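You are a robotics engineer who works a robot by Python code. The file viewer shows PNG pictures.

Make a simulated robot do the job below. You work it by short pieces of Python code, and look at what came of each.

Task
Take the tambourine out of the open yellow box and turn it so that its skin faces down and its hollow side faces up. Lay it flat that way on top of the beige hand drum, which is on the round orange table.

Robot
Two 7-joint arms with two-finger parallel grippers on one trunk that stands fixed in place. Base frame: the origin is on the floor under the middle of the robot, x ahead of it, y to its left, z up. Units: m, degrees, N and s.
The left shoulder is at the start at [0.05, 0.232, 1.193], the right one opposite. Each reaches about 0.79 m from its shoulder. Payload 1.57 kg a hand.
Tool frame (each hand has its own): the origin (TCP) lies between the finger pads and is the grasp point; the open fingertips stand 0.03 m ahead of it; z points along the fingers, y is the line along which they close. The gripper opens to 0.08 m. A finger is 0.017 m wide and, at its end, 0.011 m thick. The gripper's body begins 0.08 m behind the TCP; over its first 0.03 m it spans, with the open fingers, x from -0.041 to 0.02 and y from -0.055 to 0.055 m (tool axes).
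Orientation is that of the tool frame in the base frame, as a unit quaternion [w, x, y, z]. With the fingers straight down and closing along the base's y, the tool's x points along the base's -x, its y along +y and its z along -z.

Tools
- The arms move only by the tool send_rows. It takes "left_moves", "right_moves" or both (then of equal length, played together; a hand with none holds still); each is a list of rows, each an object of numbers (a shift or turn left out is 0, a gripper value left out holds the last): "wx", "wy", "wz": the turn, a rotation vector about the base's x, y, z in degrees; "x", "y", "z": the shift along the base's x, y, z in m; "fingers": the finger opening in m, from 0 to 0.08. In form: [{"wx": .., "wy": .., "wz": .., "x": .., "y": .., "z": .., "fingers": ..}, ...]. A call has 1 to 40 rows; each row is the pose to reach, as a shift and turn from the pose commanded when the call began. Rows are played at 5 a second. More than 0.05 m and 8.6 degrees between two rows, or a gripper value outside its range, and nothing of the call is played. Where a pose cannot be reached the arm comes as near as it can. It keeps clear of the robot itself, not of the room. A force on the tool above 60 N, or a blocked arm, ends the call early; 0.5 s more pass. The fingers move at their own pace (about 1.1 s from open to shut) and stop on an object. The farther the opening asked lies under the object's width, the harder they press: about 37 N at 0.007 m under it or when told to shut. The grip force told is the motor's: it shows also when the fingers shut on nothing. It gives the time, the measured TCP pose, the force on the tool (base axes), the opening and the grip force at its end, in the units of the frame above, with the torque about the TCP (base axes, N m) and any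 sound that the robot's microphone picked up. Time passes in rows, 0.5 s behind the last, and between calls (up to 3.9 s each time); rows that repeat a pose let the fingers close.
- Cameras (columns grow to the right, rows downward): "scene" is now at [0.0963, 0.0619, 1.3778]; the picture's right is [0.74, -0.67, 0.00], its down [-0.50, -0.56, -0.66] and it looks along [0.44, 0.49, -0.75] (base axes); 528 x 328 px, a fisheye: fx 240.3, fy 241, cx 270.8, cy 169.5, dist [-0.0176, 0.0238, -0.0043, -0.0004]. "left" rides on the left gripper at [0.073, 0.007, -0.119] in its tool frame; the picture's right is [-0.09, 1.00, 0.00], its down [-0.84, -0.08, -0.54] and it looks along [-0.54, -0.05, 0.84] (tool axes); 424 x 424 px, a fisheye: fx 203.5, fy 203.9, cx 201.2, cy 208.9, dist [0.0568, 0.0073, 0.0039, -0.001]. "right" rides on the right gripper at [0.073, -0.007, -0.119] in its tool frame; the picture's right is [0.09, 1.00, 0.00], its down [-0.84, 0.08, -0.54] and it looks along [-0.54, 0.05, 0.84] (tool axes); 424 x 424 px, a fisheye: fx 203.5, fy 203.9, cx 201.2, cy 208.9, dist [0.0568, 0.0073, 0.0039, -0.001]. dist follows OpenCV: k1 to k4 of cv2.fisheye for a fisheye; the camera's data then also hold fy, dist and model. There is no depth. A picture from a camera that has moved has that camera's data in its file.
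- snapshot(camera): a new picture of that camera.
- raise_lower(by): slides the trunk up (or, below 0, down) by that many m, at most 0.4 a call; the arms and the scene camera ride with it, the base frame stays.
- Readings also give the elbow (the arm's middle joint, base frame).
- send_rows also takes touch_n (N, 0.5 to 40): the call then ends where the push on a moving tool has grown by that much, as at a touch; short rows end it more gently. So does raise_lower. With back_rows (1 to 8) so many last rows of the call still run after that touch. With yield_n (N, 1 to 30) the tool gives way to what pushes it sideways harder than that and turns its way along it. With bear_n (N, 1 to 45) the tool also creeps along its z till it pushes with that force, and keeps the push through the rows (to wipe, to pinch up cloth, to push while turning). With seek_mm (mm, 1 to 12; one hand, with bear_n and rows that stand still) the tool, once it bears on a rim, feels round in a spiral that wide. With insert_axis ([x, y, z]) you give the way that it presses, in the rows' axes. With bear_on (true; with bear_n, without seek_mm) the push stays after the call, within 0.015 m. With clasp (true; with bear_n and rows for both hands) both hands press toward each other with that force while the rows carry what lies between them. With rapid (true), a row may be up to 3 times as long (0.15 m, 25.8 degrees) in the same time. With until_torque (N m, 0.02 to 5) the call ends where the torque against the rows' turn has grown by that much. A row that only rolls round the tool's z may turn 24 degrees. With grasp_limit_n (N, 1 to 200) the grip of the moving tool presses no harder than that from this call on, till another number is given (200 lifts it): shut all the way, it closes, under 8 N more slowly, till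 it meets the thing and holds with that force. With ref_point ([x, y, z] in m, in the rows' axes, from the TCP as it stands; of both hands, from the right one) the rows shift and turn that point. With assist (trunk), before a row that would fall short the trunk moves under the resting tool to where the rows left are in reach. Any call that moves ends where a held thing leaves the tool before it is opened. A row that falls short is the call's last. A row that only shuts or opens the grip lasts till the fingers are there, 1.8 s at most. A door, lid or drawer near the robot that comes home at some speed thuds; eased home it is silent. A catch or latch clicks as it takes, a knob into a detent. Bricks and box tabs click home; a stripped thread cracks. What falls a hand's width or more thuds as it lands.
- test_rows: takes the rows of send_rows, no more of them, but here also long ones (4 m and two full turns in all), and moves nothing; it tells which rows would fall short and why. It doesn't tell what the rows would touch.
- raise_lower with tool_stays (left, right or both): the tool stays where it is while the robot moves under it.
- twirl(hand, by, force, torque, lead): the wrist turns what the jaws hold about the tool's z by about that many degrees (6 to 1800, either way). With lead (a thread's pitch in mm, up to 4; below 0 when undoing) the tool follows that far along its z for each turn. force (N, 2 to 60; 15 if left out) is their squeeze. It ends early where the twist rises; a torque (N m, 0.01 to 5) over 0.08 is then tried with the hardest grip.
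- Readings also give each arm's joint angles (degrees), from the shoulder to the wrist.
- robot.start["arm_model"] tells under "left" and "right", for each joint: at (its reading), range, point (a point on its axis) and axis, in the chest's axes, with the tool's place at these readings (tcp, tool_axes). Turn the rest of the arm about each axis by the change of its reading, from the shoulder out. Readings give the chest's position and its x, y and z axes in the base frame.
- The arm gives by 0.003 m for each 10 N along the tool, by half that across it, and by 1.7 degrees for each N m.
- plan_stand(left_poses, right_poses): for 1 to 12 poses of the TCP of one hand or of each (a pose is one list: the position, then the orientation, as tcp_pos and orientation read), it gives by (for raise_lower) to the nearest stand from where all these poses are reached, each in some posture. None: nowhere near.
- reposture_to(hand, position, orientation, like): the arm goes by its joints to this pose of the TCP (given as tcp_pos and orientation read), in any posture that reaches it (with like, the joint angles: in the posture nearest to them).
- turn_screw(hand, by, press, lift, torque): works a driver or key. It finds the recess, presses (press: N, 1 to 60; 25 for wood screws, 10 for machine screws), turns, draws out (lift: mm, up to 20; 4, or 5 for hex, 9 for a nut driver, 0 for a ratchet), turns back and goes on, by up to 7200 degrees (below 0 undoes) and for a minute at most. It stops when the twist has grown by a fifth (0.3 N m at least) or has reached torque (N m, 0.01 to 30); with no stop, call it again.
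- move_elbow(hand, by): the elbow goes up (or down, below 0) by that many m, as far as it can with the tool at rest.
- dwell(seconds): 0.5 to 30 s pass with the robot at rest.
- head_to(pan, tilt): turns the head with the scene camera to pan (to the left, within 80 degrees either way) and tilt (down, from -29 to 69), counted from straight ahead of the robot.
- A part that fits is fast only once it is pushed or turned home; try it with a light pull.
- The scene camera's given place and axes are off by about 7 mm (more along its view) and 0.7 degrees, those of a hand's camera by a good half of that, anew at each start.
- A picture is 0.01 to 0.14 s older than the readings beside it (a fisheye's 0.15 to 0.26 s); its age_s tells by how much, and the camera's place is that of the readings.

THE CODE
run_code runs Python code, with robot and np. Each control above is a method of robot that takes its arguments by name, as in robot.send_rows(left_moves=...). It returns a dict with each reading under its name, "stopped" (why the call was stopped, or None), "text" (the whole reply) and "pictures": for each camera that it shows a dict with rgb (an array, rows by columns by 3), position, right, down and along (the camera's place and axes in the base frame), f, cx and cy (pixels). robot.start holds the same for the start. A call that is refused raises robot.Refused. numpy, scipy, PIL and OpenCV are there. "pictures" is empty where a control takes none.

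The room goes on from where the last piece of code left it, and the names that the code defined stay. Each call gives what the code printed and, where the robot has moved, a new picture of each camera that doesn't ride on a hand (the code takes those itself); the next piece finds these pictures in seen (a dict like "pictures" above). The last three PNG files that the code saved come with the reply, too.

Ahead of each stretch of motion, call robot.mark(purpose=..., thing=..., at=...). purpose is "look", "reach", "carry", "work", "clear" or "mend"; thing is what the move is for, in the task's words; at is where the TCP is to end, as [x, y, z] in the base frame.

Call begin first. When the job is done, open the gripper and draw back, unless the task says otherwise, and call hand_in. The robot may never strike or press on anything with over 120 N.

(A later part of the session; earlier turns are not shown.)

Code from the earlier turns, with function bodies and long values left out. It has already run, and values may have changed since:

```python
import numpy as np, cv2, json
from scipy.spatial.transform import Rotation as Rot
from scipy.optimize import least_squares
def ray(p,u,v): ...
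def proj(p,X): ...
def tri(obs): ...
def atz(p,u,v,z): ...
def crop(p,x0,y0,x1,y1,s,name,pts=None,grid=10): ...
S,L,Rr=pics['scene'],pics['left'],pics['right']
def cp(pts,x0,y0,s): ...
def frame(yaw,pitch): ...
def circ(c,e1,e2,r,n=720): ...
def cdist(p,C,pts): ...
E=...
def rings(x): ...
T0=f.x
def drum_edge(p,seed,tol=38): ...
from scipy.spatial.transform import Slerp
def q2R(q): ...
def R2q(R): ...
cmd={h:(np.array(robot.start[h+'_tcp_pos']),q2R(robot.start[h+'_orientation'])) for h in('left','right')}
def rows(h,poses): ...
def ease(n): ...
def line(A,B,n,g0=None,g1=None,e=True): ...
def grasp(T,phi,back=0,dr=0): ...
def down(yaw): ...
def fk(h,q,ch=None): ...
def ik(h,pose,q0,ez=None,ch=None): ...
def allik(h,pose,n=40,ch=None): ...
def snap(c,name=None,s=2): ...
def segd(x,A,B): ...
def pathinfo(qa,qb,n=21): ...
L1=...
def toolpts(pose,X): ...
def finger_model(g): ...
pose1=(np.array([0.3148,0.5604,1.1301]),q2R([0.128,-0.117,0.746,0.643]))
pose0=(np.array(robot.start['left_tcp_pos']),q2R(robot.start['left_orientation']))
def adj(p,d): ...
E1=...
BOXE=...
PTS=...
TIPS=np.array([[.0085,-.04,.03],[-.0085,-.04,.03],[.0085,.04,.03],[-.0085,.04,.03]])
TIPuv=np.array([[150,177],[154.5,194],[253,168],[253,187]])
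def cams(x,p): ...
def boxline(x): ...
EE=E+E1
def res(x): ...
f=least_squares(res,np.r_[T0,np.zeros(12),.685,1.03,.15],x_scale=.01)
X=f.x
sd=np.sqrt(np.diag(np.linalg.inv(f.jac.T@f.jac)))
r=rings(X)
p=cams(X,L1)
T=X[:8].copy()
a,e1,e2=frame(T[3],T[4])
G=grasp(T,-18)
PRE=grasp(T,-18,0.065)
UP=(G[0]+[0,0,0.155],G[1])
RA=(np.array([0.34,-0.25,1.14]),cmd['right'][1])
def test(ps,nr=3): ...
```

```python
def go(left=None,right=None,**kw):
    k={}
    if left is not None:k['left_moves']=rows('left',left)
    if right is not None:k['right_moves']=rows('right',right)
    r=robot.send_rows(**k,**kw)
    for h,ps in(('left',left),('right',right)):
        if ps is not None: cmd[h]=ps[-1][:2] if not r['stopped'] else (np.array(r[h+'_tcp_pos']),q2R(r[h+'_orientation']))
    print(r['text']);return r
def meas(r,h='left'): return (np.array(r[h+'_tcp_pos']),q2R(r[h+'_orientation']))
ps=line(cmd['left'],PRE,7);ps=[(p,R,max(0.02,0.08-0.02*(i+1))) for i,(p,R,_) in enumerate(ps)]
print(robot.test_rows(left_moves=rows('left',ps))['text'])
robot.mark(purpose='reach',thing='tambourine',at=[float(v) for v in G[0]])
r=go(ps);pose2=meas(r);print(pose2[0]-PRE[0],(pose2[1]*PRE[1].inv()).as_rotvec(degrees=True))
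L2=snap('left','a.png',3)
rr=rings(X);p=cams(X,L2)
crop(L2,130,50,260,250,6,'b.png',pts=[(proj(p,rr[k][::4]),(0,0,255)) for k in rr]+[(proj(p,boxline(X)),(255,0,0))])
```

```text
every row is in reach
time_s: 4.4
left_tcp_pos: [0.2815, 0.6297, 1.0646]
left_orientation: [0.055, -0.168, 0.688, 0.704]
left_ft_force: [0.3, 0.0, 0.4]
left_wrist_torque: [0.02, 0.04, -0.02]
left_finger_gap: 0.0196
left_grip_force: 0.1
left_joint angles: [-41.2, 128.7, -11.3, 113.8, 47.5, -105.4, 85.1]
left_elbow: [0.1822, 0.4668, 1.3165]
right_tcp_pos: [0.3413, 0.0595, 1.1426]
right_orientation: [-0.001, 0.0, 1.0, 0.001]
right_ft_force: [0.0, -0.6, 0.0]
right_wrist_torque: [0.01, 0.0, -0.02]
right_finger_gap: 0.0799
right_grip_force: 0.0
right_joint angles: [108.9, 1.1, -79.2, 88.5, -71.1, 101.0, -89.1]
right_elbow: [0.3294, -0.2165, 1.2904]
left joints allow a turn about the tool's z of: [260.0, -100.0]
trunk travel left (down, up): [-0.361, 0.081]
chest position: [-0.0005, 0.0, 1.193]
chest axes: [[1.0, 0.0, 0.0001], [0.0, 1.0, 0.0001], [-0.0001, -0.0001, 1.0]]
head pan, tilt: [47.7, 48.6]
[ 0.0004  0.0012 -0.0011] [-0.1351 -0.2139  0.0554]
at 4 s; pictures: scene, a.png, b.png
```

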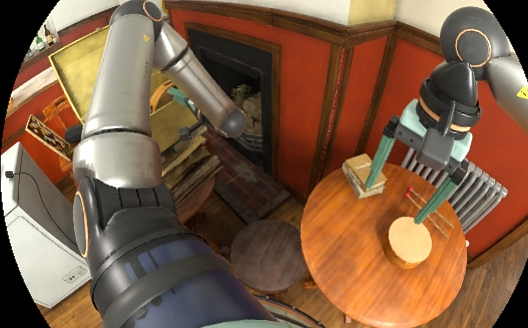

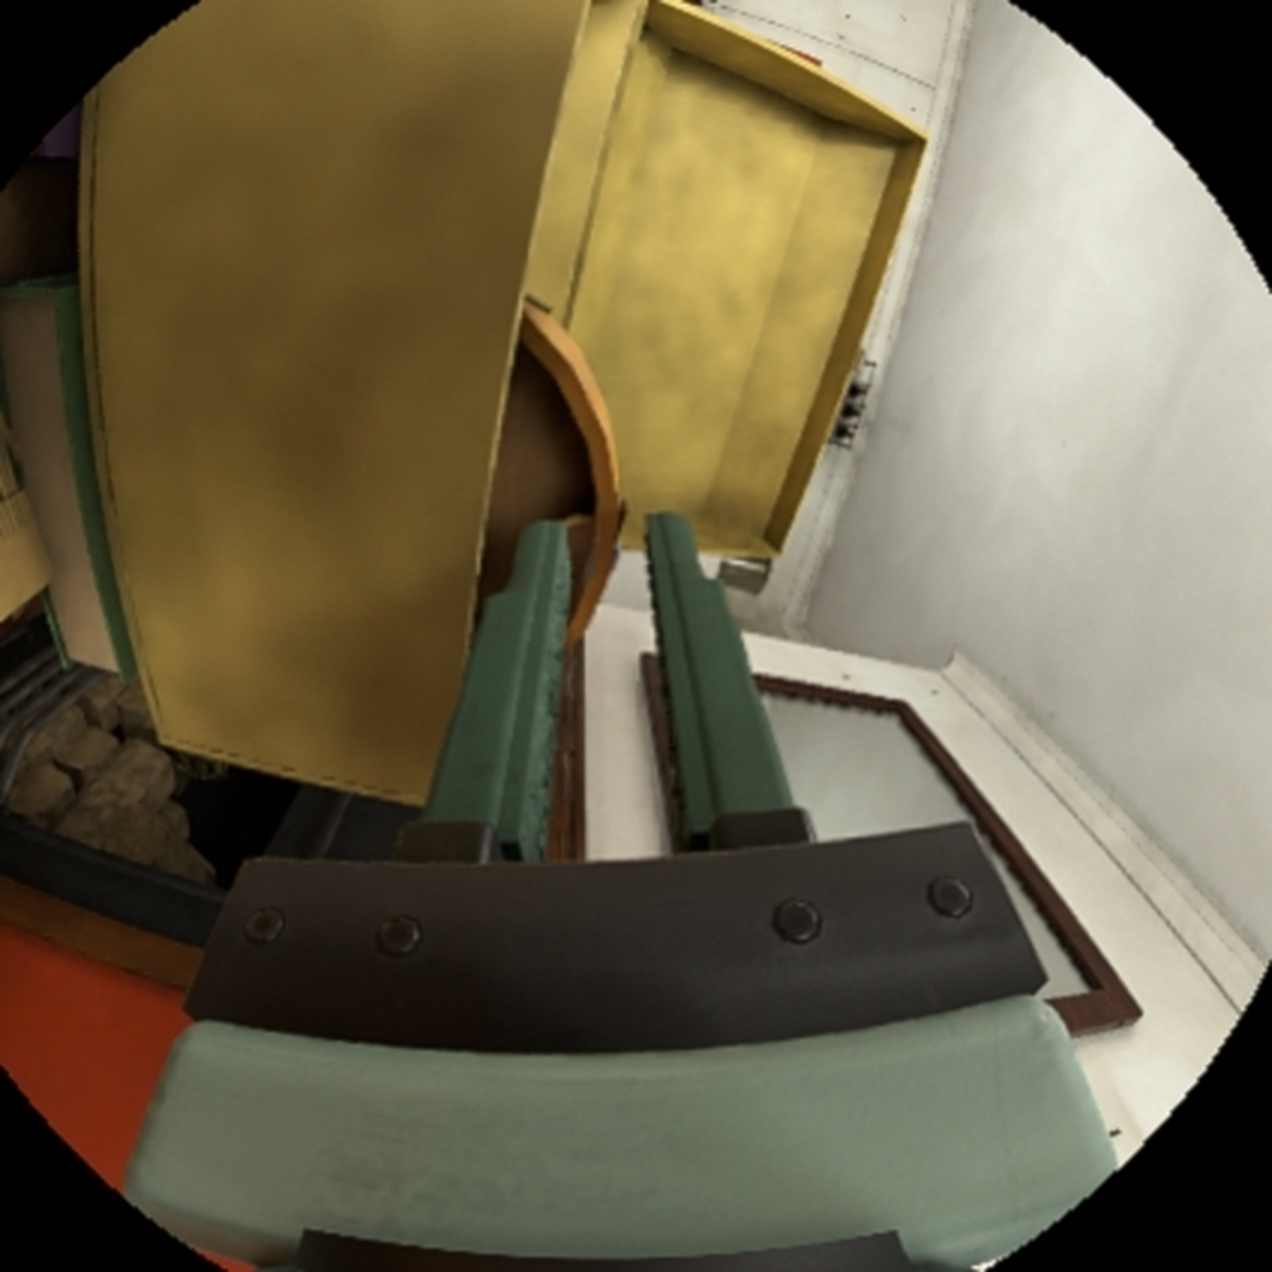

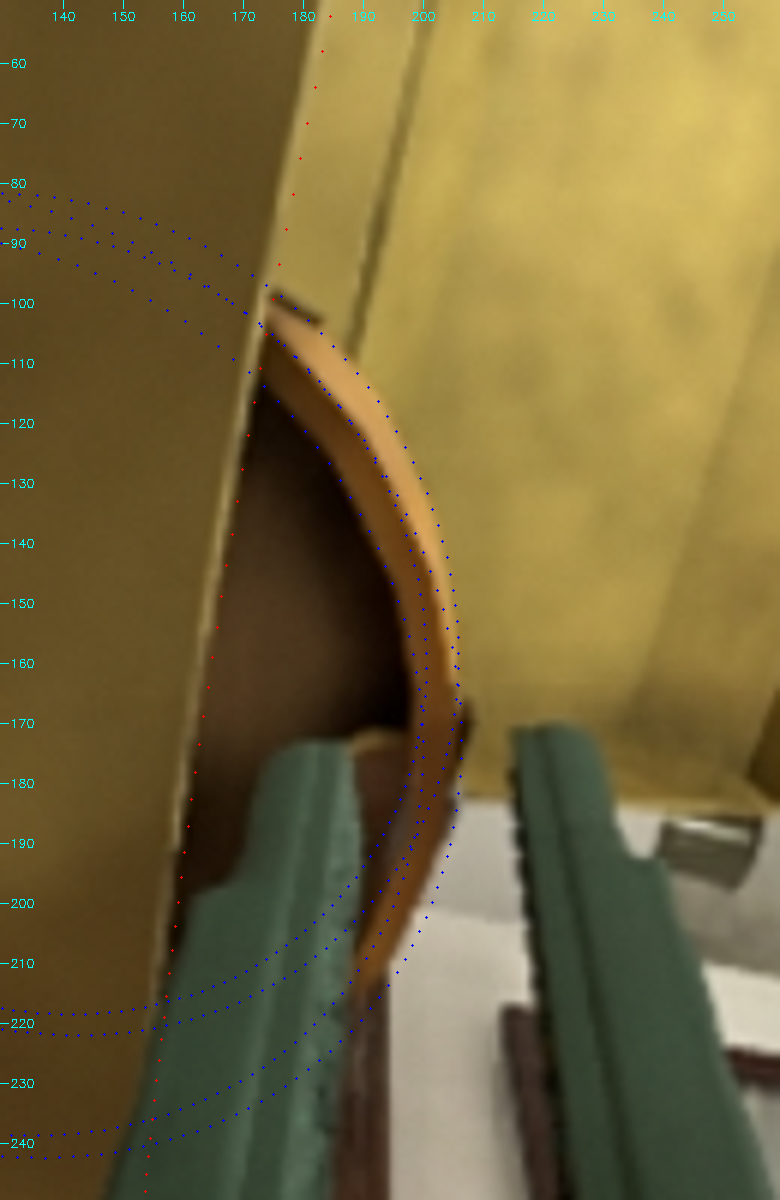

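```python
E2=[(L2,'fo',cp([(280,340),(330,392),(372,447),(402,510),(428,575),(445,645),(461,790),(435,865),(395,955)],130,50,6)),
    (L2,'fi',cp([(270,395),(325,452),(360,517),(392,585),(408,660),(413,715)],130,50,6)),
    (L2,'bo',cp([(355,360),(395,420),(425,490),(445,565)],130,50,6))]
EE=E+E1+E2
BOXE.append((L2,cp([(313,30),(287,180),(250,370),(222,540),(192,740)],130,50,6)))
PTS[0].append((L2,160/3-.5,745/3-.5));PTS[2].append((L2,207,166.3));PTS[3].append((L2,183,103))
PTS.append([(L1,803/3-.5,434/3-.5),(L2,782/3-.5,557/3-.5),(S,144.3,11.2)])
PTS.append([(L1,970/3-.5,24/3-.5),(L2,928/3-.5,137/3-.5)])
f=least_squares(res,X,x_scale=.01,loss='soft_l1');X=f.x
sd=np.sqrt(np.diag(np.linalg.inv(f.jac.T@f.jac)))
print('ring',X[:8],np.degrees(X[3:5]),'\nsd',sd[:8],'\nS',X[8:14],'\nL',X[14:20],'\nbox',X[20:],np.degrees(X[22]),sd[20:],np.std(f.fun))
a,e1,e2=frame(X[3],X[4])
for ob in PTS:
    P,e=tri([(cams(X,p),u,v) for p,u,v in ob]);d=P-X[:3];print(P,e,'ang',np.degrees(np.arctan2(d@e1,d@e2)),'r',np.hypot(d@e1,d@e2),'depth',d@a)
print(grasp(X,-18)[0],G[0])
```

```text
ring [0.2967 0.7008 0.98   0.1785 0.0066 0.0921 0.0064 0.0429] [10.2285  0.3777] 
sd [0.0009 0.0028 0.0015 0.0107 0.0151 0.0011 0.0002 0.0016] 
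S [ 0.007   0.0007 -0.0083 -0.0038  0.0033  0.0145] 
L [-0.0007  0.0035  0.002  -0.0006 -0.0023  0.0066] 
box [0.6841 1.0287 0.1474] 8.444815701901211 [0.0022 0.0009 0.0078] 0.8505758942505488
[0.4172 0.7027 0.8878] [0.0021, 0.0006, 0.0011, 0.0015] ang 127.74124962266973 r 0.15043623962989883 depth -0.02014960090064182
[0.417  0.7022 1.0298] [0.0004, 0.0004] ang 67.2062388327775 r 0.12873458393704615 depth -0.01959923271422792
[0.2769 0.72   1.0727] [0.0019, 0.0009, 0.001, 0.0019] ang -9.841744753130437 r 0.09395685459745123 depth 0.0230346025249592
[0.2176 0.7099 1.0347] [0.0011, 0.0011, 0.0004, 0.0021] ang -54.4570160386616 r 0.09371652001558699 depth 0.023373756594186623
[0.3576 1.0366 1.2674] [0.0025, 0.0034, 0.0017] ang 22.738542563586854 r 0.30931920159119536 depth 0.3215439844732469
[-0.0281  0.9774  1.2701] [0.0021, 0.0021] ang -43.21877568101847 r 0.39509223230320256 depth 0.33180407623112135
[0.2698 0.6954 1.0645] [0.2707 0.6927 1.0657]
at 4 s; pictures: none, as the robot has not moved
```

```python
T=X[:8].copy();T[4]=0;T[3]=np.radians(9.3);a,e1,e2=frame(T[3],T[4])
G=grasp(T,-18.5,-0.001,0.0005)
ps=line(cmd['left'],G,8)+[(G[0],G[1],0.02),(G[0],G[1],0.0),(G[0],G[1],0.0)]
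robot.mark(purpose='reach',thing='tambourine',at=[float(v) for v in G[0]])
r=go(ps);pose3=meas(r);print(pose3[0]-G[0])
L3=snap('left','a.png',3)
rr=rings(X);p=cams(X,L3)
crop(L3,120,100,260,300,6,'b.png',pts=[(proj(p,rr[k][::4]),(0,0,255)) for k in rr]+[(proj(p,boxline(X)),(255,0,0))])
```

```text
time_s: 7.2
left_tcp_pos: [0.2687, 0.6964, 1.0646]
left_orientation: [0.057, -0.169, 0.686, 0.706]
left_ft_force: [-0.3, 0.1, 0.6]
left_mean force: [-0.17, 0.04, -0.1]
left_wrist_torque: [0.02, 0.0, 0.03]
left_finger_gap: 0.0
left_grip_force: 28.8
left_joint angles: [-37.1, 125.9, -21.7, 105.4, 41.3, -94.6, 82.3]
left_elbow: [0.1649, 0.4748, 1.3152]
right_tcp_pos: [0.3413, 0.0596, 1.1425]
right_orientation: [-0.001, 0.0, 1.0, 0.001]
right_ft_force: [-0.2, -0.3, 0.6]
right_mean force: [0.04, 0.07, 0.15]
right_wrist_torque: [0.01, 0.03, 0.03]
right_finger_gap: 0.0799
right_grip_force: 0.0
right_joint angles: [108.9, 1.1, -79.2, 88.4, -71.1, 101.0, -89.1]
right_elbow: [0.3294, -0.2165, 1.2904]
left joints allow a turn about the tool's z of: [270.0, -120.0]
trunk travel left (down, up): [-0.361, 0.081]
chest position: [-0.0004, 0.0001, 1.1926]
chest axes: [[1.0, 0.0, 0.0], [0.0, 1.0, 0.0], [0.0, 0.0, 1.0]]
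head pan, tilt: [47.7, 48.6]
[ 0.0002 -0.0008 -0.0002]
at 7 s; pictures: scene, a.png, b.png
```

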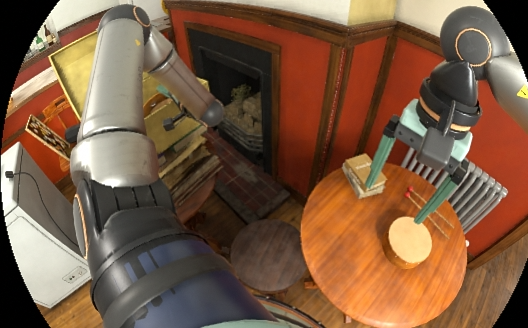

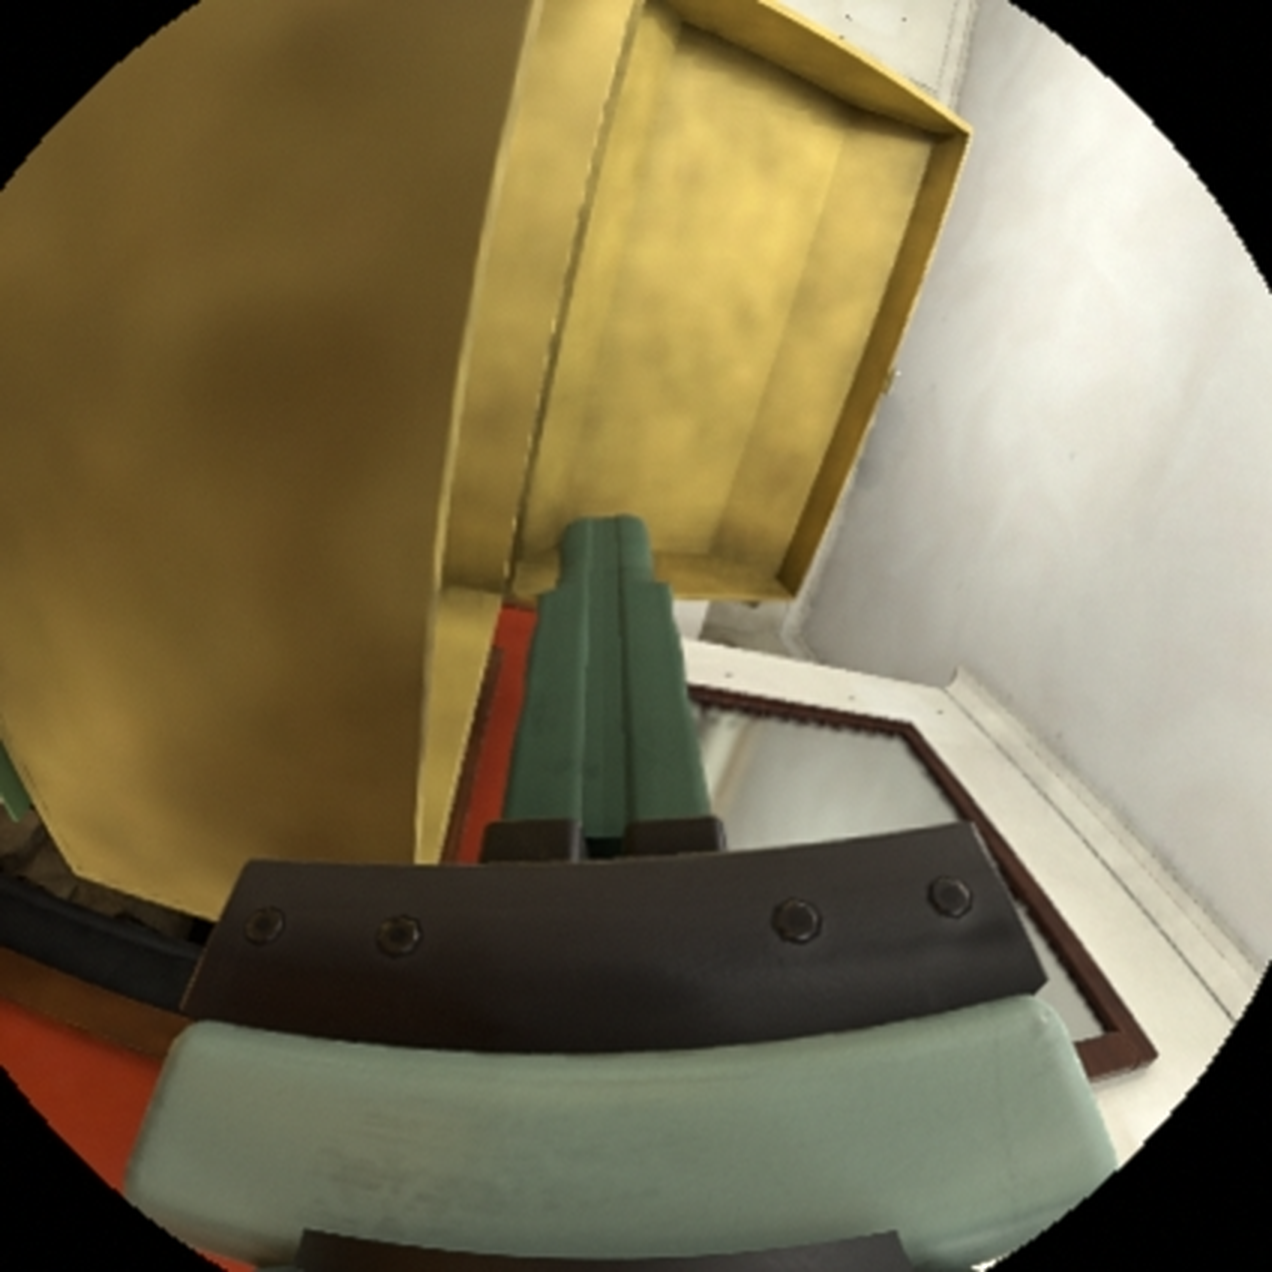

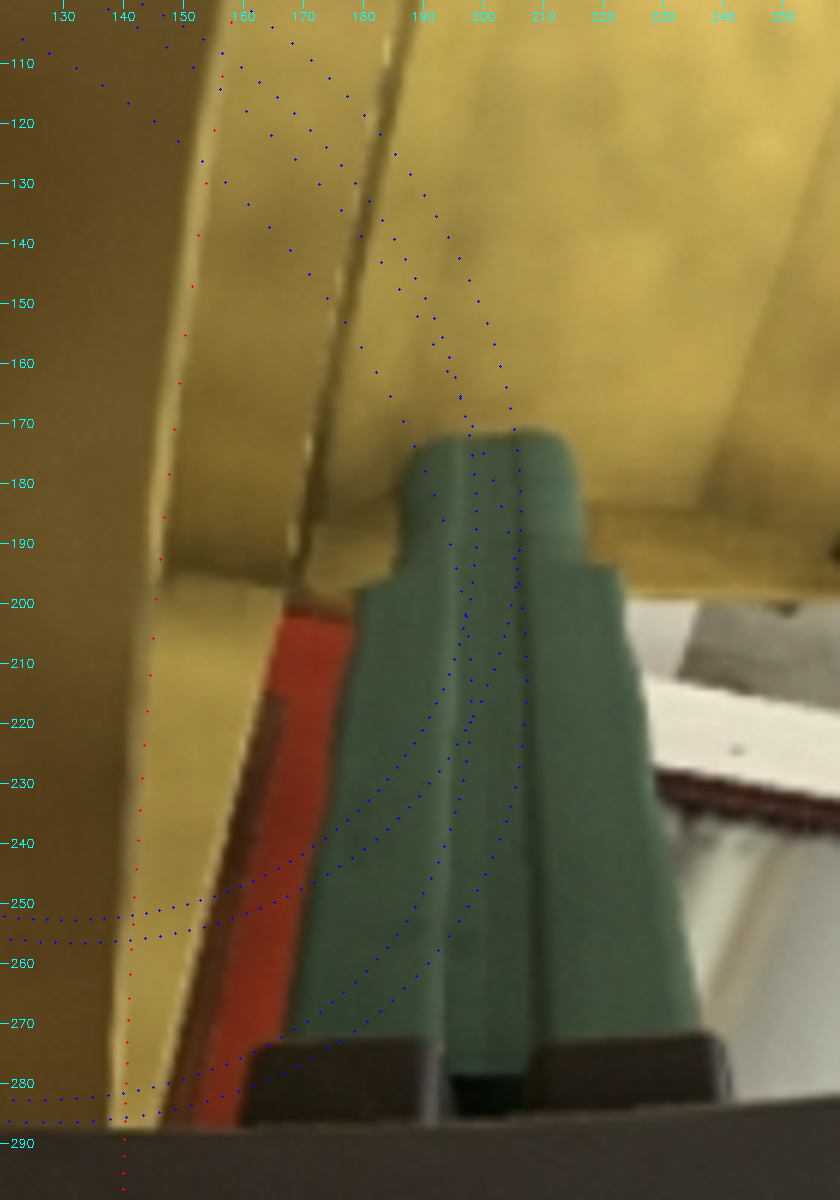

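```python
S3=snap('scene');crop(S3,110,20,240,180,6,'a.png')
for yaw in(-15,-30,-45):
    V1=(np.array([0.245,0.725,1.10]),Slerp([0,1],Rot.concatenate([G[1],down(yaw)]))(0.72))
    V2=(np.array([0.225,0.76,1.03]),down(yaw));V3=(np.array([0.225,0.76,0.935]),down(yaw))
    print(yaw,robot.test_rows(left_moves=rows('left',[V1,V2,V3]))['text'])
```

```text
-15 every row is in reach
-30 every row is in reach
-45 every row is in reach
at 7 s; pictures: scene, a.png
```

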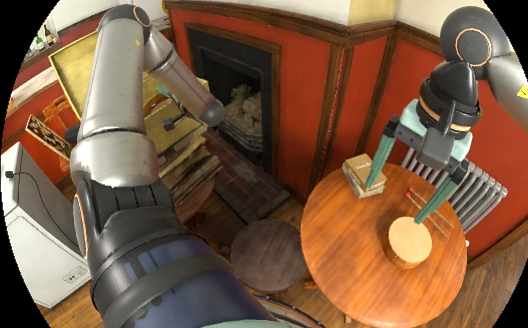

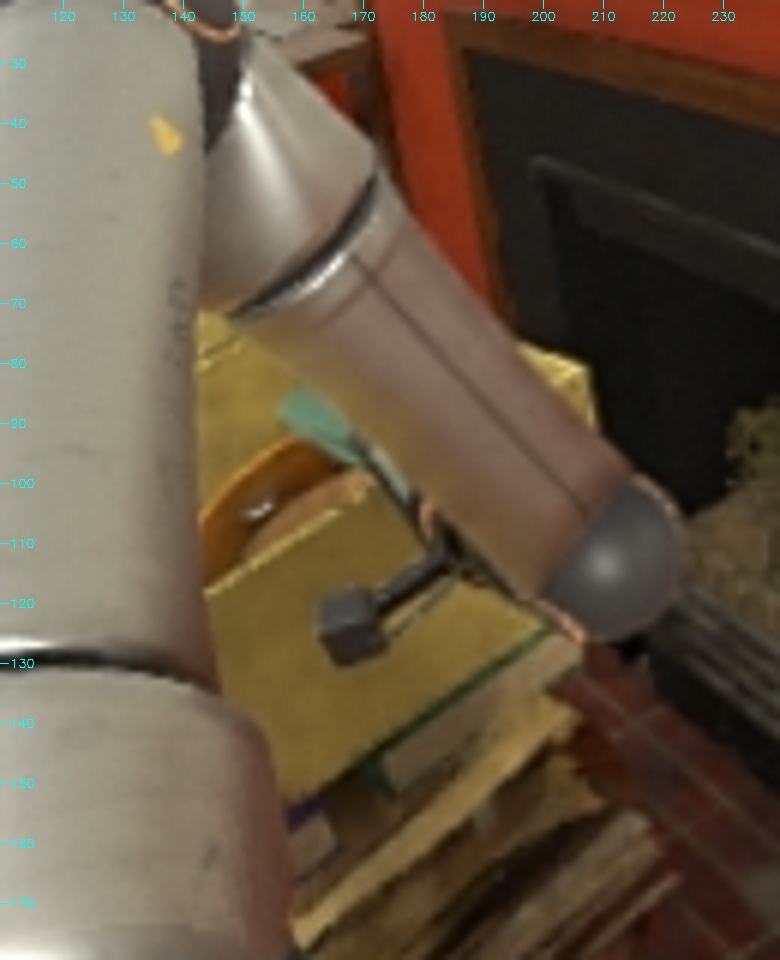

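```python
Sc=adj(S3,X[8:14])
print([atz(Sc,u,v,0.935) for u,v in((143,105),(150,98),(158,92.5))])
V1=(np.array([0.24,0.745,1.10]),down(-22))
ps=line(cmd['left'],V1,17);ps=[(p,R,0.03) for p,R,_ in ps]
print(robot.test_rows(left_moves=rows('left',ps))['text'])
robot.mark(purpose='mend',thing='tambourine',at=[float(v) for v in V1[0]])
r=go(ps);pose4=meas(r)
L4=snap('left','a.png',3)
```

```text
[array([0.2272, 0.9265, 0.935 ]), array([0.2687, 0.9536, 0.935 ]), array([0.311 , 0.9663, 0.935 ])]
every row is in reach
Traceback (most recent call last):
  File "code24", line 8, in <module>
    r=go(ps);pose4=meas(r)
  File "code20", line 6, in go
    r=robot.send_rows(**k,**kw)
Refused: row 8 steps farther than a row can; nothing moved
at 7 s; pictures: scene
```

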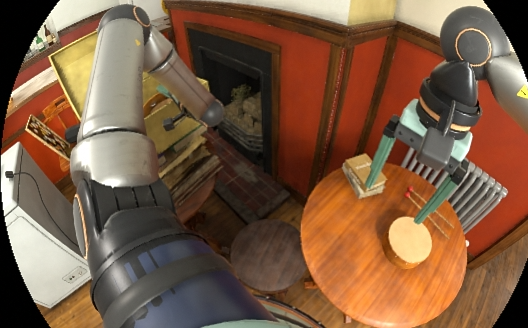

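```python
V1=(np.array([0.245,0.755,1.09]),down(-22))
ps=line(cmd['left'],V1,20);ps=[(p,R,0.03 if i>4 else 0.0) for i,(p,R,_) in enumerate(ps)]
t=robot.test_rows(left_moves=rows('left',ps))['text'];print(t);assert t.startswith('every')
robot.mark(purpose='mend',thing='tambourine',at=[float(v) for v in V1[0]])
r=go(ps);pose4=meas(r)
L4=snap('left','a.png',3)
```

```text
every row is in reach
time_s: 11.4
left_tcp_pos: [0.2449, 0.7539, 1.0887]
left_orientation: [0.0, 0.189, 0.982, 0.002]
left_ft_force: [-0.2, -0.5, -0.1]
left_wrist_torque: [0.0, -0.01, 0.01]
left_finger_gap: 0.0299
left_grip_force: 0.0
left_joint angles: [-16.8, 109.7, -9.6, 32.8, 122.7, -91.8, -77.1]
left_elbow: [0.0975, 0.5122, 1.2783]
right_tcp_pos: [0.3416, 0.0596, 1.1425]
right_orientation: [-0.001, 0.0, 1.0, 0.001]
right_ft_force: [-0.8, 0.0, 0.1]
right_wrist_torque: [-0.01, 0.03, -0.01]
right_finger_gap: 0.0799
right_grip_force: 0.0
right_joint angles: [108.9, 1.1, -79.2, 88.5, -71.1, 101.0, -89.1]
right_elbow: [0.3294, -0.2165, 1.2904]
left joints allow a turn about the tool's z of: [90.0, -260.0]
trunk travel left (down, up): [-0.361, 0.081]
chest position: [-0.0002, 0.0002, 1.1926]
chest axes: [[1.0, 0.0001, -0.0003], [-0.0001, 1.0, -0.0001], [0.0003, 0.0001, 1.0]]
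head pan, tilt: [47.7, 48.6]
at 11 s; pictures: scene, a.png
```

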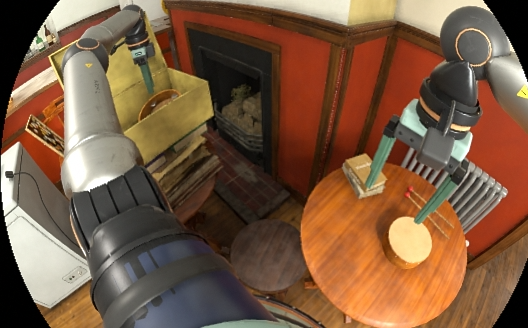

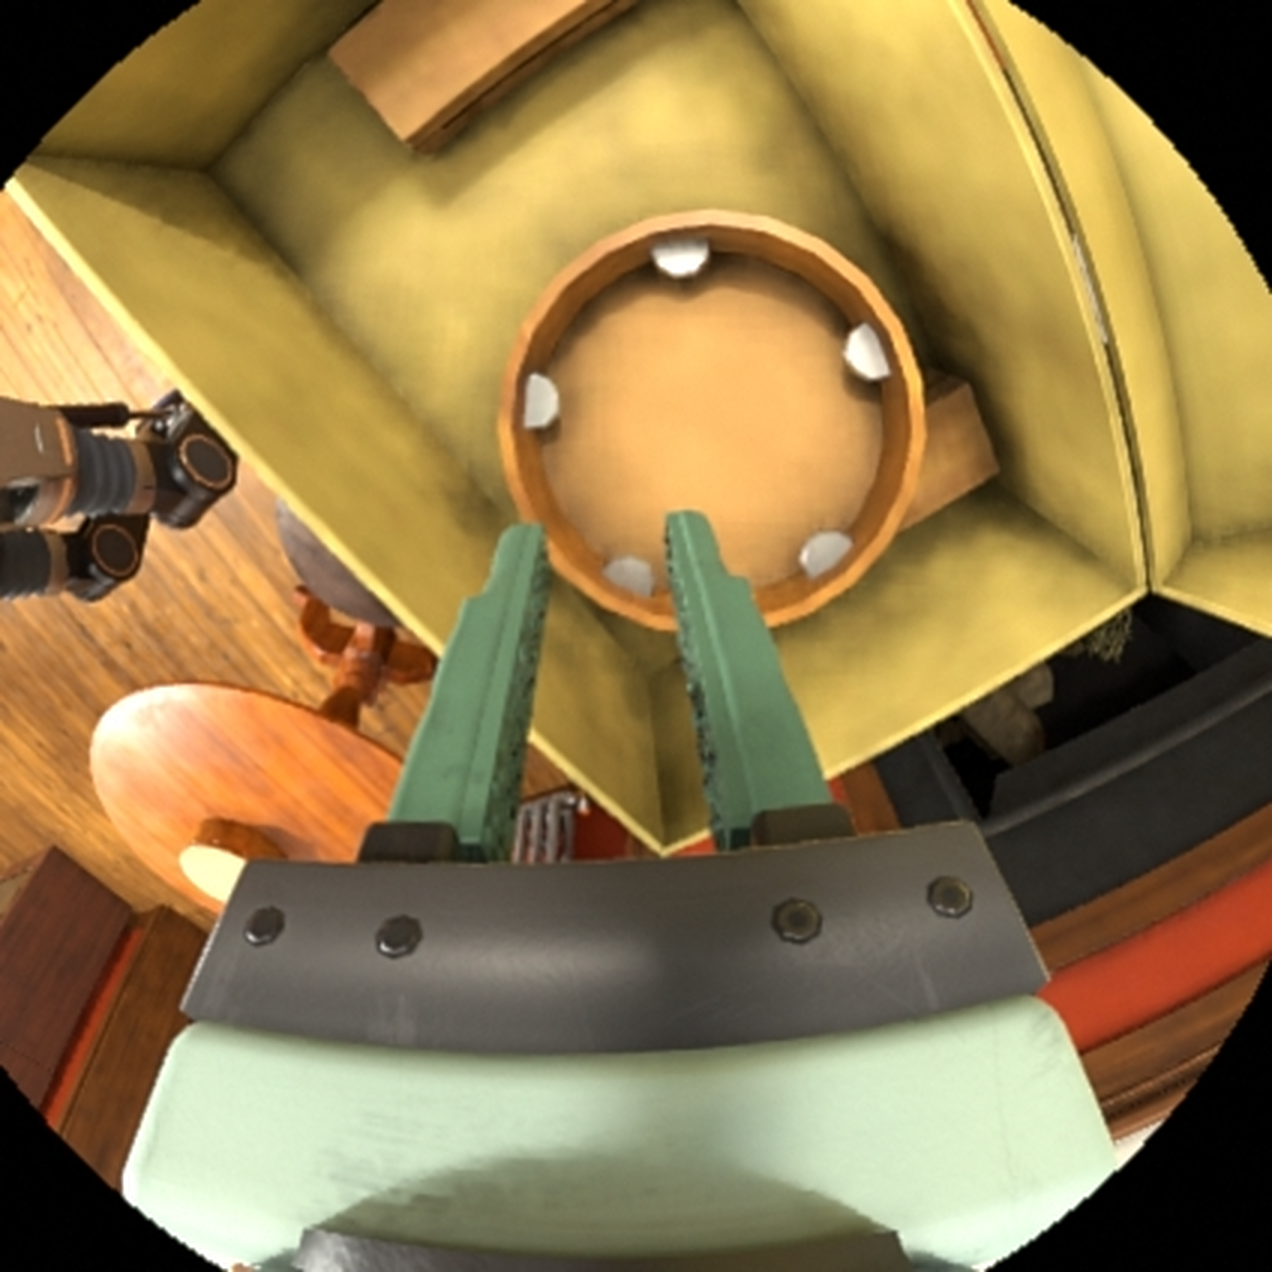

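```python
S4=snap('scene')
crop(L4,155,60,345,220,7,'a.png')
crop(S4,130,70,200,130,14,'b.png',grid=5)
```

```text
at 11 s; pictures: a.png, b.png
```

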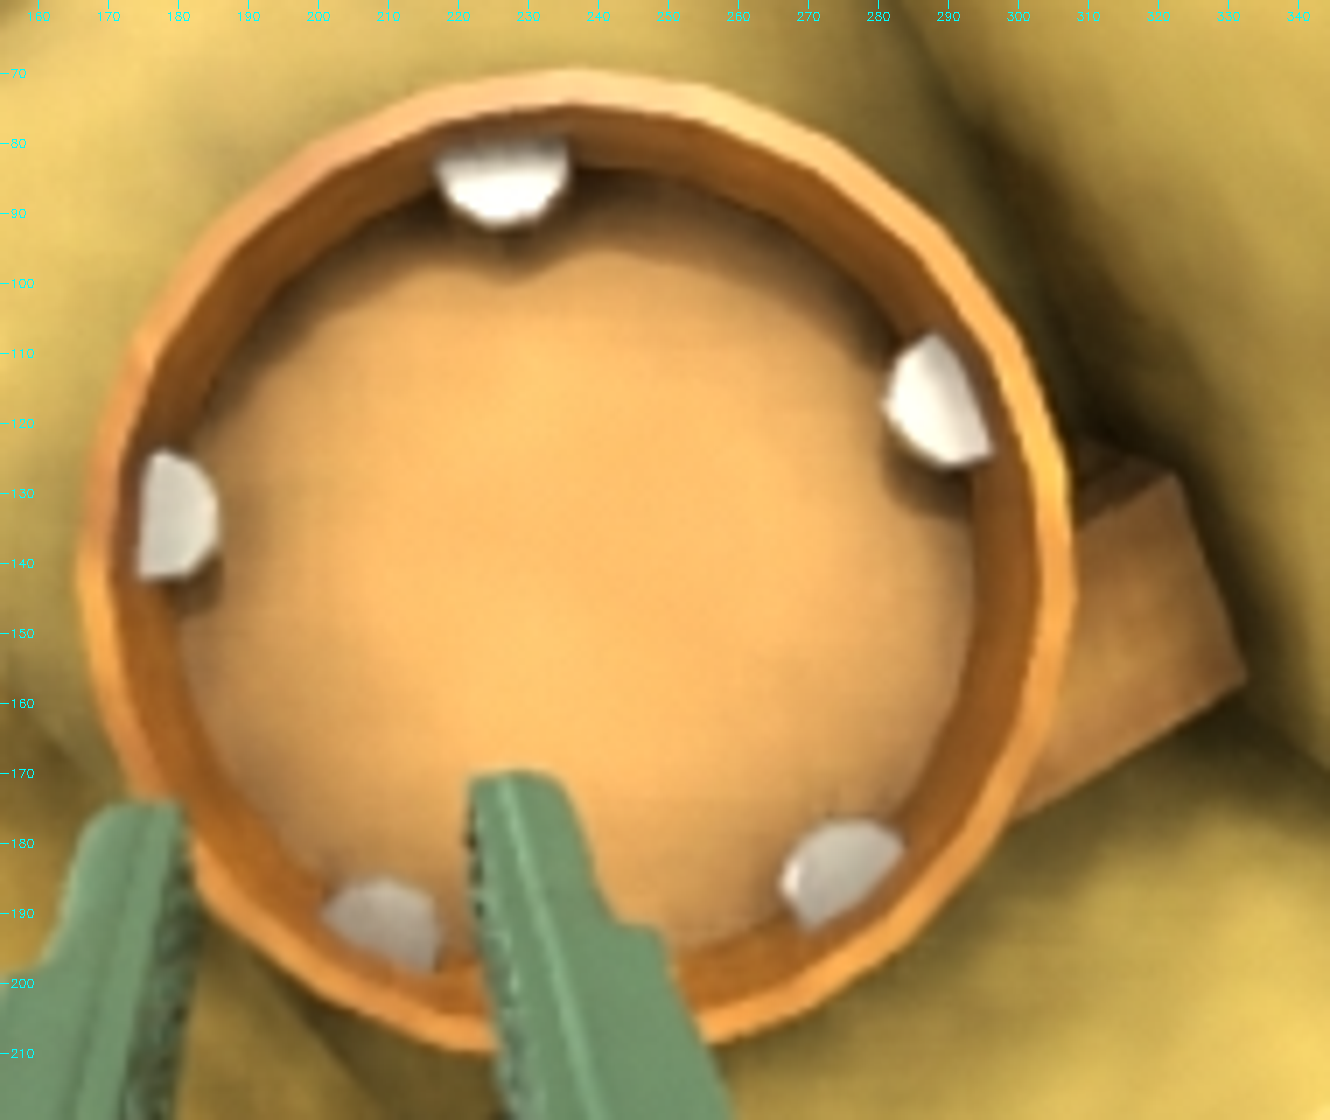

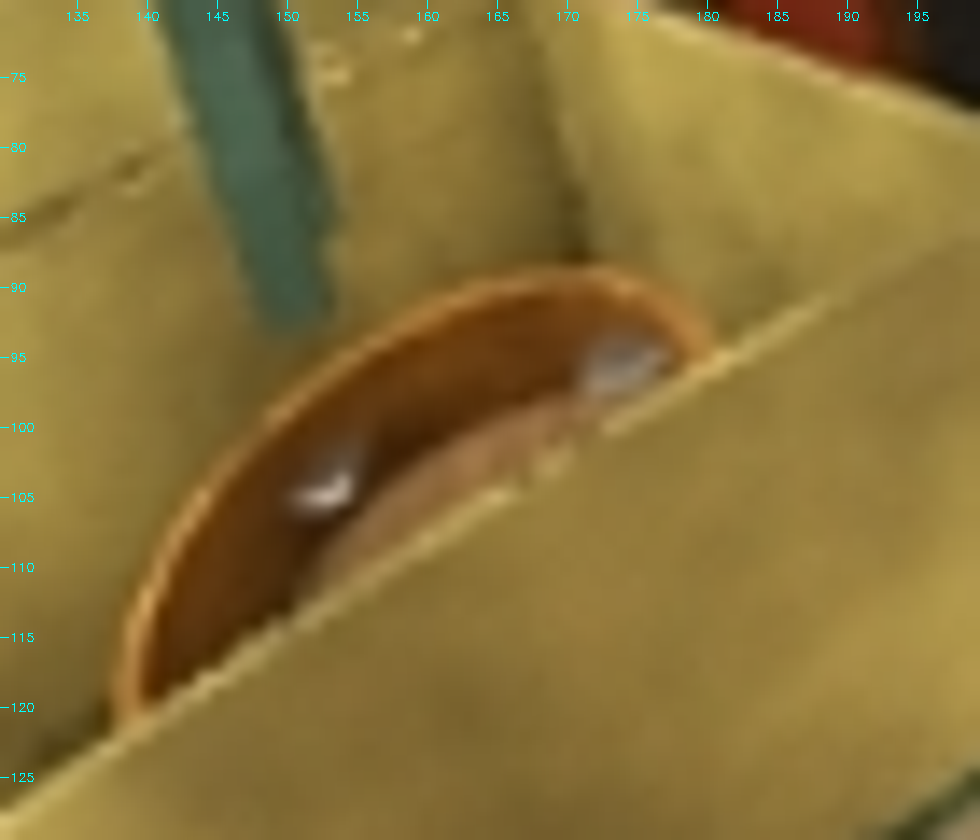

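```python
Lc=adj(L4,X[14:20]);Sc=adj(S4,X[8:14])
def fr2(x):
    n=np.array([x[3],x[4],1.]);n/=np.linalg.norm(n);u=np.cross([0,1,0],n);u/=np.linalg.norm(u);return n,u,np.cross(n,u)
def rings2(x):
    n,u,v=fr2(x);c=x[:3];R,t,w=x[5:8]
    return {'fi':circ(c,u,v,R-t),'fo':circ(c,u,v,R),'fm':circ(c,u,v,R-t/2),'bi':circ(c-n*w,u,v,R-t),'bo':circ(c-n*(w+.002),u,v,R)}
E4=[(Lc,'fo',cp([(80,570),(92,455),(132,338),(205,232),(310,145),(435,88),(575,66),(705,85),(830,138),(940,222),(1018,332),(1064,460),(1076,595),(1052,720),(995,845),(912,935),(810,1002),(445,1047),(325,995),(215,915),(98,695)],155,60,7)),
    (Lc,'fi',cp([(110,570),(122,462),(162,355),(232,255),(330,175),(445,123),(575,103),(698,120),(815,170),(915,248),(985,345),(1030,470),(1040,595),(1018,712),(962,825),(885,912),(790,975),(455,1013),(340,965),(240,885),(128,685)],155,60,7)),
    (Lc,'bi',cp([(178,650),(205,770),(270,860),(720,942),(905,820),(955,710),(975,600),(972,510),(870,300),(770,215),(620,168),(360,220),(240,345)],155,60,7)),
    (Sc,'fm',cp([(128,700),(145,600),(200,505),(280,412),(370,343),(480,292),(590,277),(660,300),(700,345)],130,70,14)),
    (Sc,'bi',cp([(320,545),(390,478),(470,430),(550,402)],130,70,14))]
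def res2(x): return np.r_[np.concatenate([cdist(p,rings2(x)[k],pts)/(.5 if k!='bi' else 1.) for p,k,pts in E4]),(x[5]-.092)/.0012]
f=least_squares(res2,[.28,.82,.96,0,-.3,.092,.0065,.04],x_scale=.01);Y=f.x
sd=np.sqrt(np.diag(np.linalg.inv(f.jac.T@f.jac)));n,u,v=fr2(Y)
print(Y,sd,np.std(f.fun),'tilt',np.degrees(np.arccos(n[2])))
def onplane(p,uv,c,n):
    o,d=ray(p,*uv);return o+d*((c-o)@n)/(d@n)
for uv in cp([(145,512),(503,150),(965,392),(858,892),(375,945)],155,60,7):
    P=onplane(Lc,uv,Y[:3]-n*.018,n);d=P-Y[:3];print('jingle',P,np.degrees(np.arctan2(d@v,d@u)))
for nm,uv,z in(('FL top',(8,185),1.029),('FR top',(663,853),1.029),('BR top',(1145,592),1.029),('front',(300,510),1.029),('FL floor',(212,172),.892),('FR floor',(652,675),.892),('blk',(1000,470),.935),('blk',(968,382),.935)):
    print(nm,atz(Lc,uv[0]/3-.5,uv[1]/3-.5,z))
rr=rings2(Y)
crop(L4,155,60,345,220,7,'a.png',pts=[(proj(Lc,rr[k][::4]),(0,0,255)) for k in('fi','fo','bi')])
```

```text
[ 0.2562  0.7983  0.9639 -0.3036 -0.0266  0.0898  0.0067  0.0375] [0.0005 0.0005 0.0013 0.0158 0.0159 0.0005 0.0002 0.0014] 0.6499561008380289 tilt 16.947971217700985
jingle [0.2166 0.731  0.9313] -124.9652875523022
jingle [0.187  0.8223 0.9247] 163.05959920914646
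jingle [0.2593 0.8807 0.9482] 91.10531481639691
jingle [0.3356 0.8246 0.9699] 18.45476580167797
jingle [0.3086 0.7333 0.9593] -53.26932436923369
FL top [0.0409 0.6403 1.029 ]
FR top [0.4128 0.6996 1.029 ]
BR top [0.3762 0.9476 1.029 ]
front [0.1965 0.6658 1.029 ]
FL floor [0.0279 0.6443 0.892 ]
FR floor [0.4103 0.7044 0.892 ]
blk [0.3478 0.9327 0.935 ]
blk [0.2957 0.925  0.935 ]
at 11 s; pictures: a.png
```

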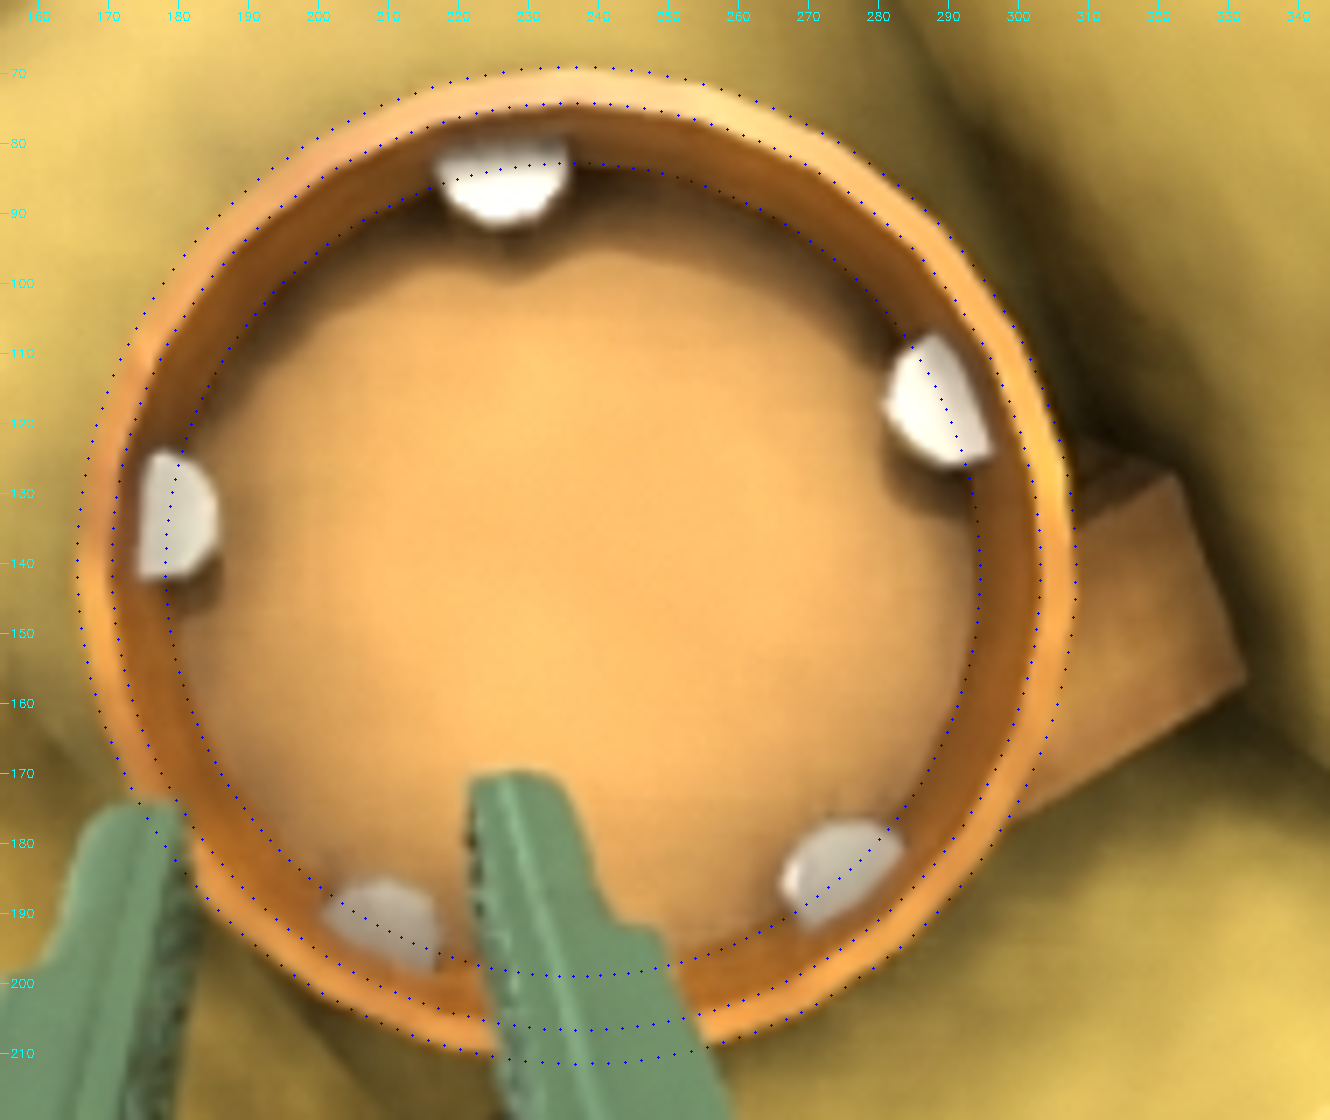

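```python
def grasp2(Y,ang,up=0):
    n,u,v=fr2(Y);an=np.radians(ang);rad=np.cos(an)*u+np.sin(an)*v
    return (Y[:3]+rad*(Y[5]-Y[6]/2)+n*up,Rot.from_matrix(np.c_[np.cross(-rad,-n),-rad,-n]))
G2=grasp2(Y,-161,0.003);PRE2=grasp2(Y,-161,0.052)
ps=line(cmd['left'],PRE2,11,0.03,0.035);ps=[(p,R,0.035) for p,R,_ in ps]
t=robot.test_rows(left_moves=rows('left',ps+[G2,(G2[0]+[0,-.02,.16],down(-71))]))['text'];print(G2[0],t);assert t.startswith('every')
robot.mark(purpose='mend',thing='tambourine',at=[float(v) for v in G2[0]])
r=go(ps);pose5=meas(r);print(pose5[0]-PRE2[0])
L5=snap('left');Lc5=adj(L5,X[14:20]);rr=rings2(Y)
crop(L5,0,0,424,424,3,'a.png',pts=[(proj(Lc5,rr[k][::4]),(0,0,255)) for k in('fi','fo','bi')],grid=20)
```

```text
[0.1773 0.77   0.9423] every row is in reach
time_s: 14.0
left_tcp_pos: [0.1625, 0.7686, 0.9881]
left_orientation: [0.113, 0.573, 0.806, 0.096]
left_ft_force: [0.3, 0.4, 0.2]
left_wrist_torque: [0.01, 0.01, 0.02]
left_finger_gap: 0.035
left_grip_force: 0.1
left_joint angles: [53.1, 111.9, -83.2, 54.1, 132.9, -66.9, -136.2]
left_elbow: [-0.0223, 0.5151, 1.2487]
right_tcp_pos: [0.3413, 0.0594, 1.1426]
right_orientation: [-0.001, 0.0, 1.0, 0.001]
right_ft_force: [0.1, 0.8, -0.8]
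right_wrist_torque: [-0.02, -0.03, 0.0]
right_finger_gap: 0.0799
right_grip_force: 0.1
right_joint angles: [108.9, 1.1, -79.2, 88.4, -71.0, 101.0, -89.1]
right_elbow: [0.3294, -0.2165, 1.2904]
left joints allow a turn about the tool's z of: [40.0, -320.0]
trunk travel left (down, up): [-0.361, 0.081]
chest position: [-0.0005, 0.0, 1.1926]
chest axes: [[1.0, 0.0, 0.0001], [0.0, 1.0, 0.0001], [-0.0001, -0.0001, 1.0]]
head pan, tilt: [47.7, 48.6]
[-0.0006 -0.0002 -0.0011]
at 14 s; pictures: scene, a.png
```

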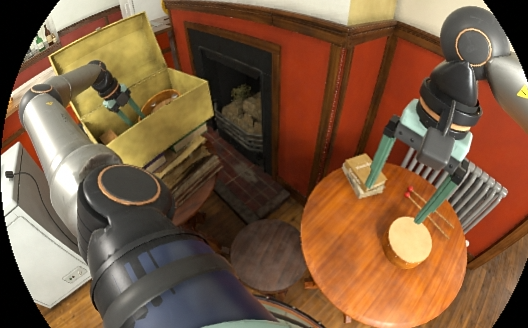

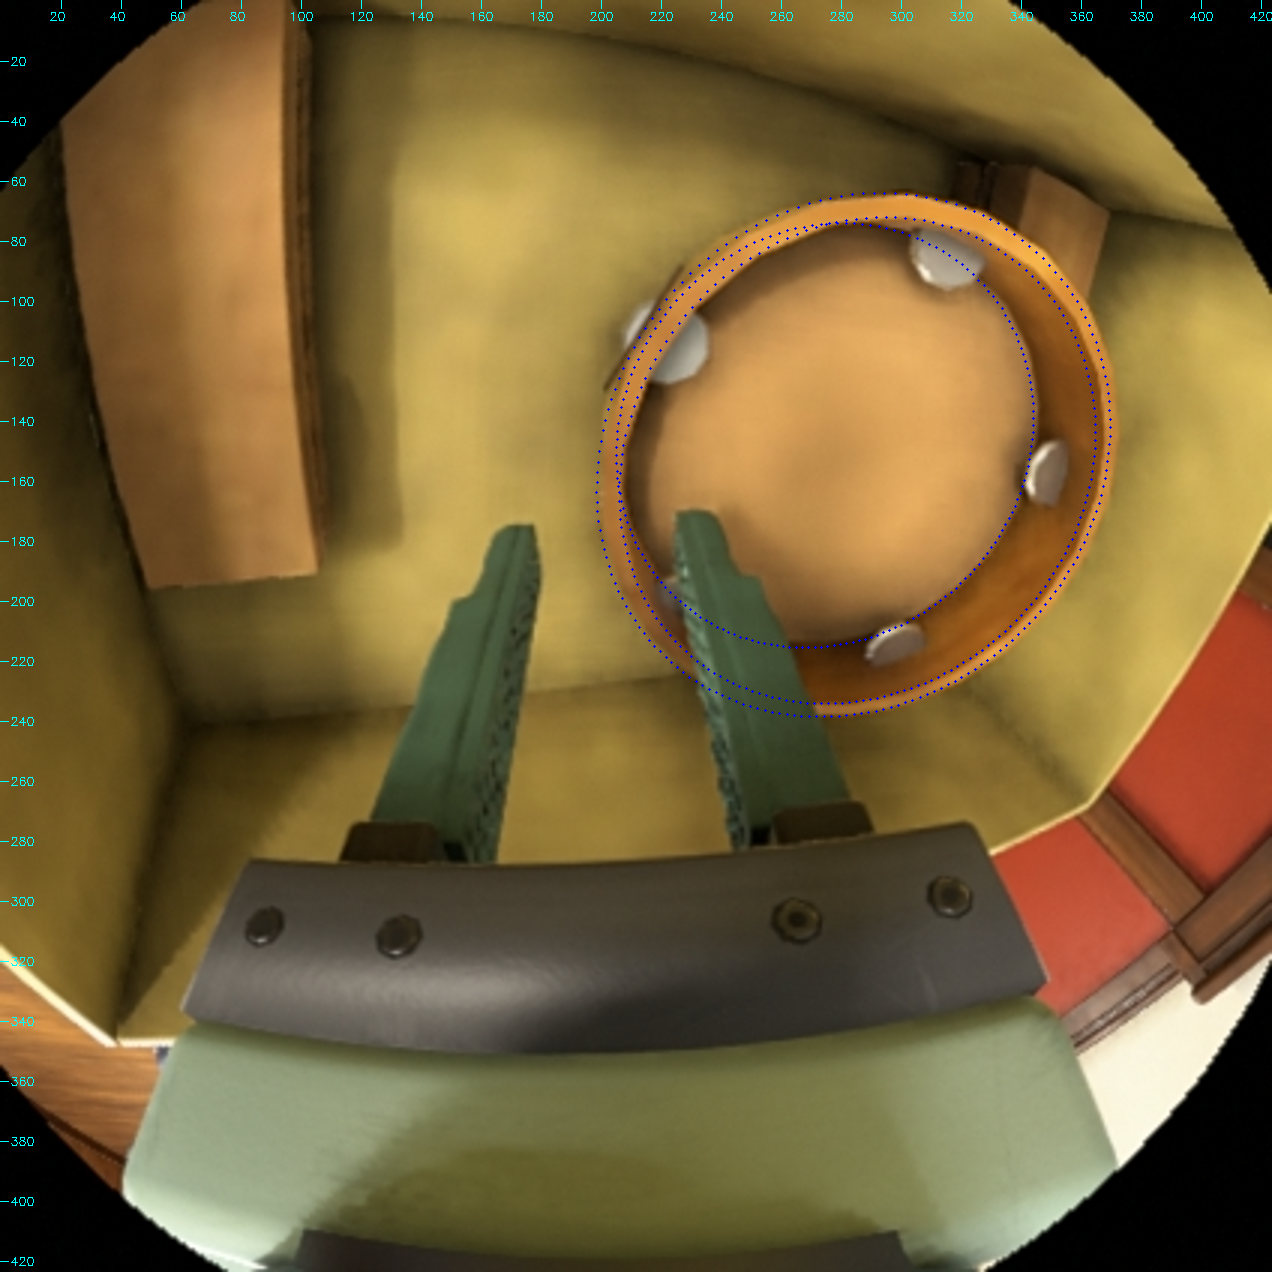

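```python
robot.mark(purpose='mend',thing='tambourine',at=[float(v) for v in G2[0]])
r=go(line(cmd['left'],G2,6,e=False),touch_n=3);pose6=meas(r);print('above target',(pose6[0]-G2[0])@n)
L6=snap('left');Lc6=adj(L6,X[14:20])
crop(L6,0,0,424,424,3,'a.png',pts=[(proj(Lc6,rr[k][::4]),(0,0,255)) for k in('fi','fo','bi')],grid=20)
```

```text
time_s: 15.9
left_tcp_pos: [0.1713, 0.7696, 0.9665]
left_orientation: [0.113, 0.573, 0.806, 0.096]
left_ft_force: [0.5, -0.9, 0.6]
left_wrist_torque: [-0.02, -0.02, -0.03]
left_finger_gap: 0.035
left_grip_force: 0.2
left_joint angles: [52.2, 109.5, -86.3, 53.5, 135.7, -63.5, -137.2]
left_elbow: [-0.0112, 0.5168, 1.2428]
right_tcp_pos: [0.3413, 0.0594, 1.1425]
right_orientation: [-0.001, 0.0, 1.0, 0.001]
right_ft_force: [-0.1, 0.2, -0.2]
right_wrist_torque: [0.01, 0.0, 0.01]
right_finger_gap: 0.0799
right_grip_force: 0.1
right_joint angles: [108.9, 1.1, -79.2, 88.4, -71.0, 101.0, -89.1]
right_elbow: [0.3294, -0.2165, 1.2904]
left joints allow a turn about the tool's z of: [40.0, -320.0]
trunk travel left (down, up): [-0.361, 0.082]
chest position: [-0.0004, 0.0, 1.1924]
chest axes: [[1.0, 0.0, 0.0], [0.0, 1.0, 0.0001], [0.0, -0.0001, 1.0]]
head pan, tilt: [47.7, 48.6]
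stopped in row 4 (left hand): the force on the tool changed by as much as was asked; the commanded pose now lies on the row's line, as far along as the tool got
above target 0.024859425841694677
at 16 s; pictures: scene, a.png
```

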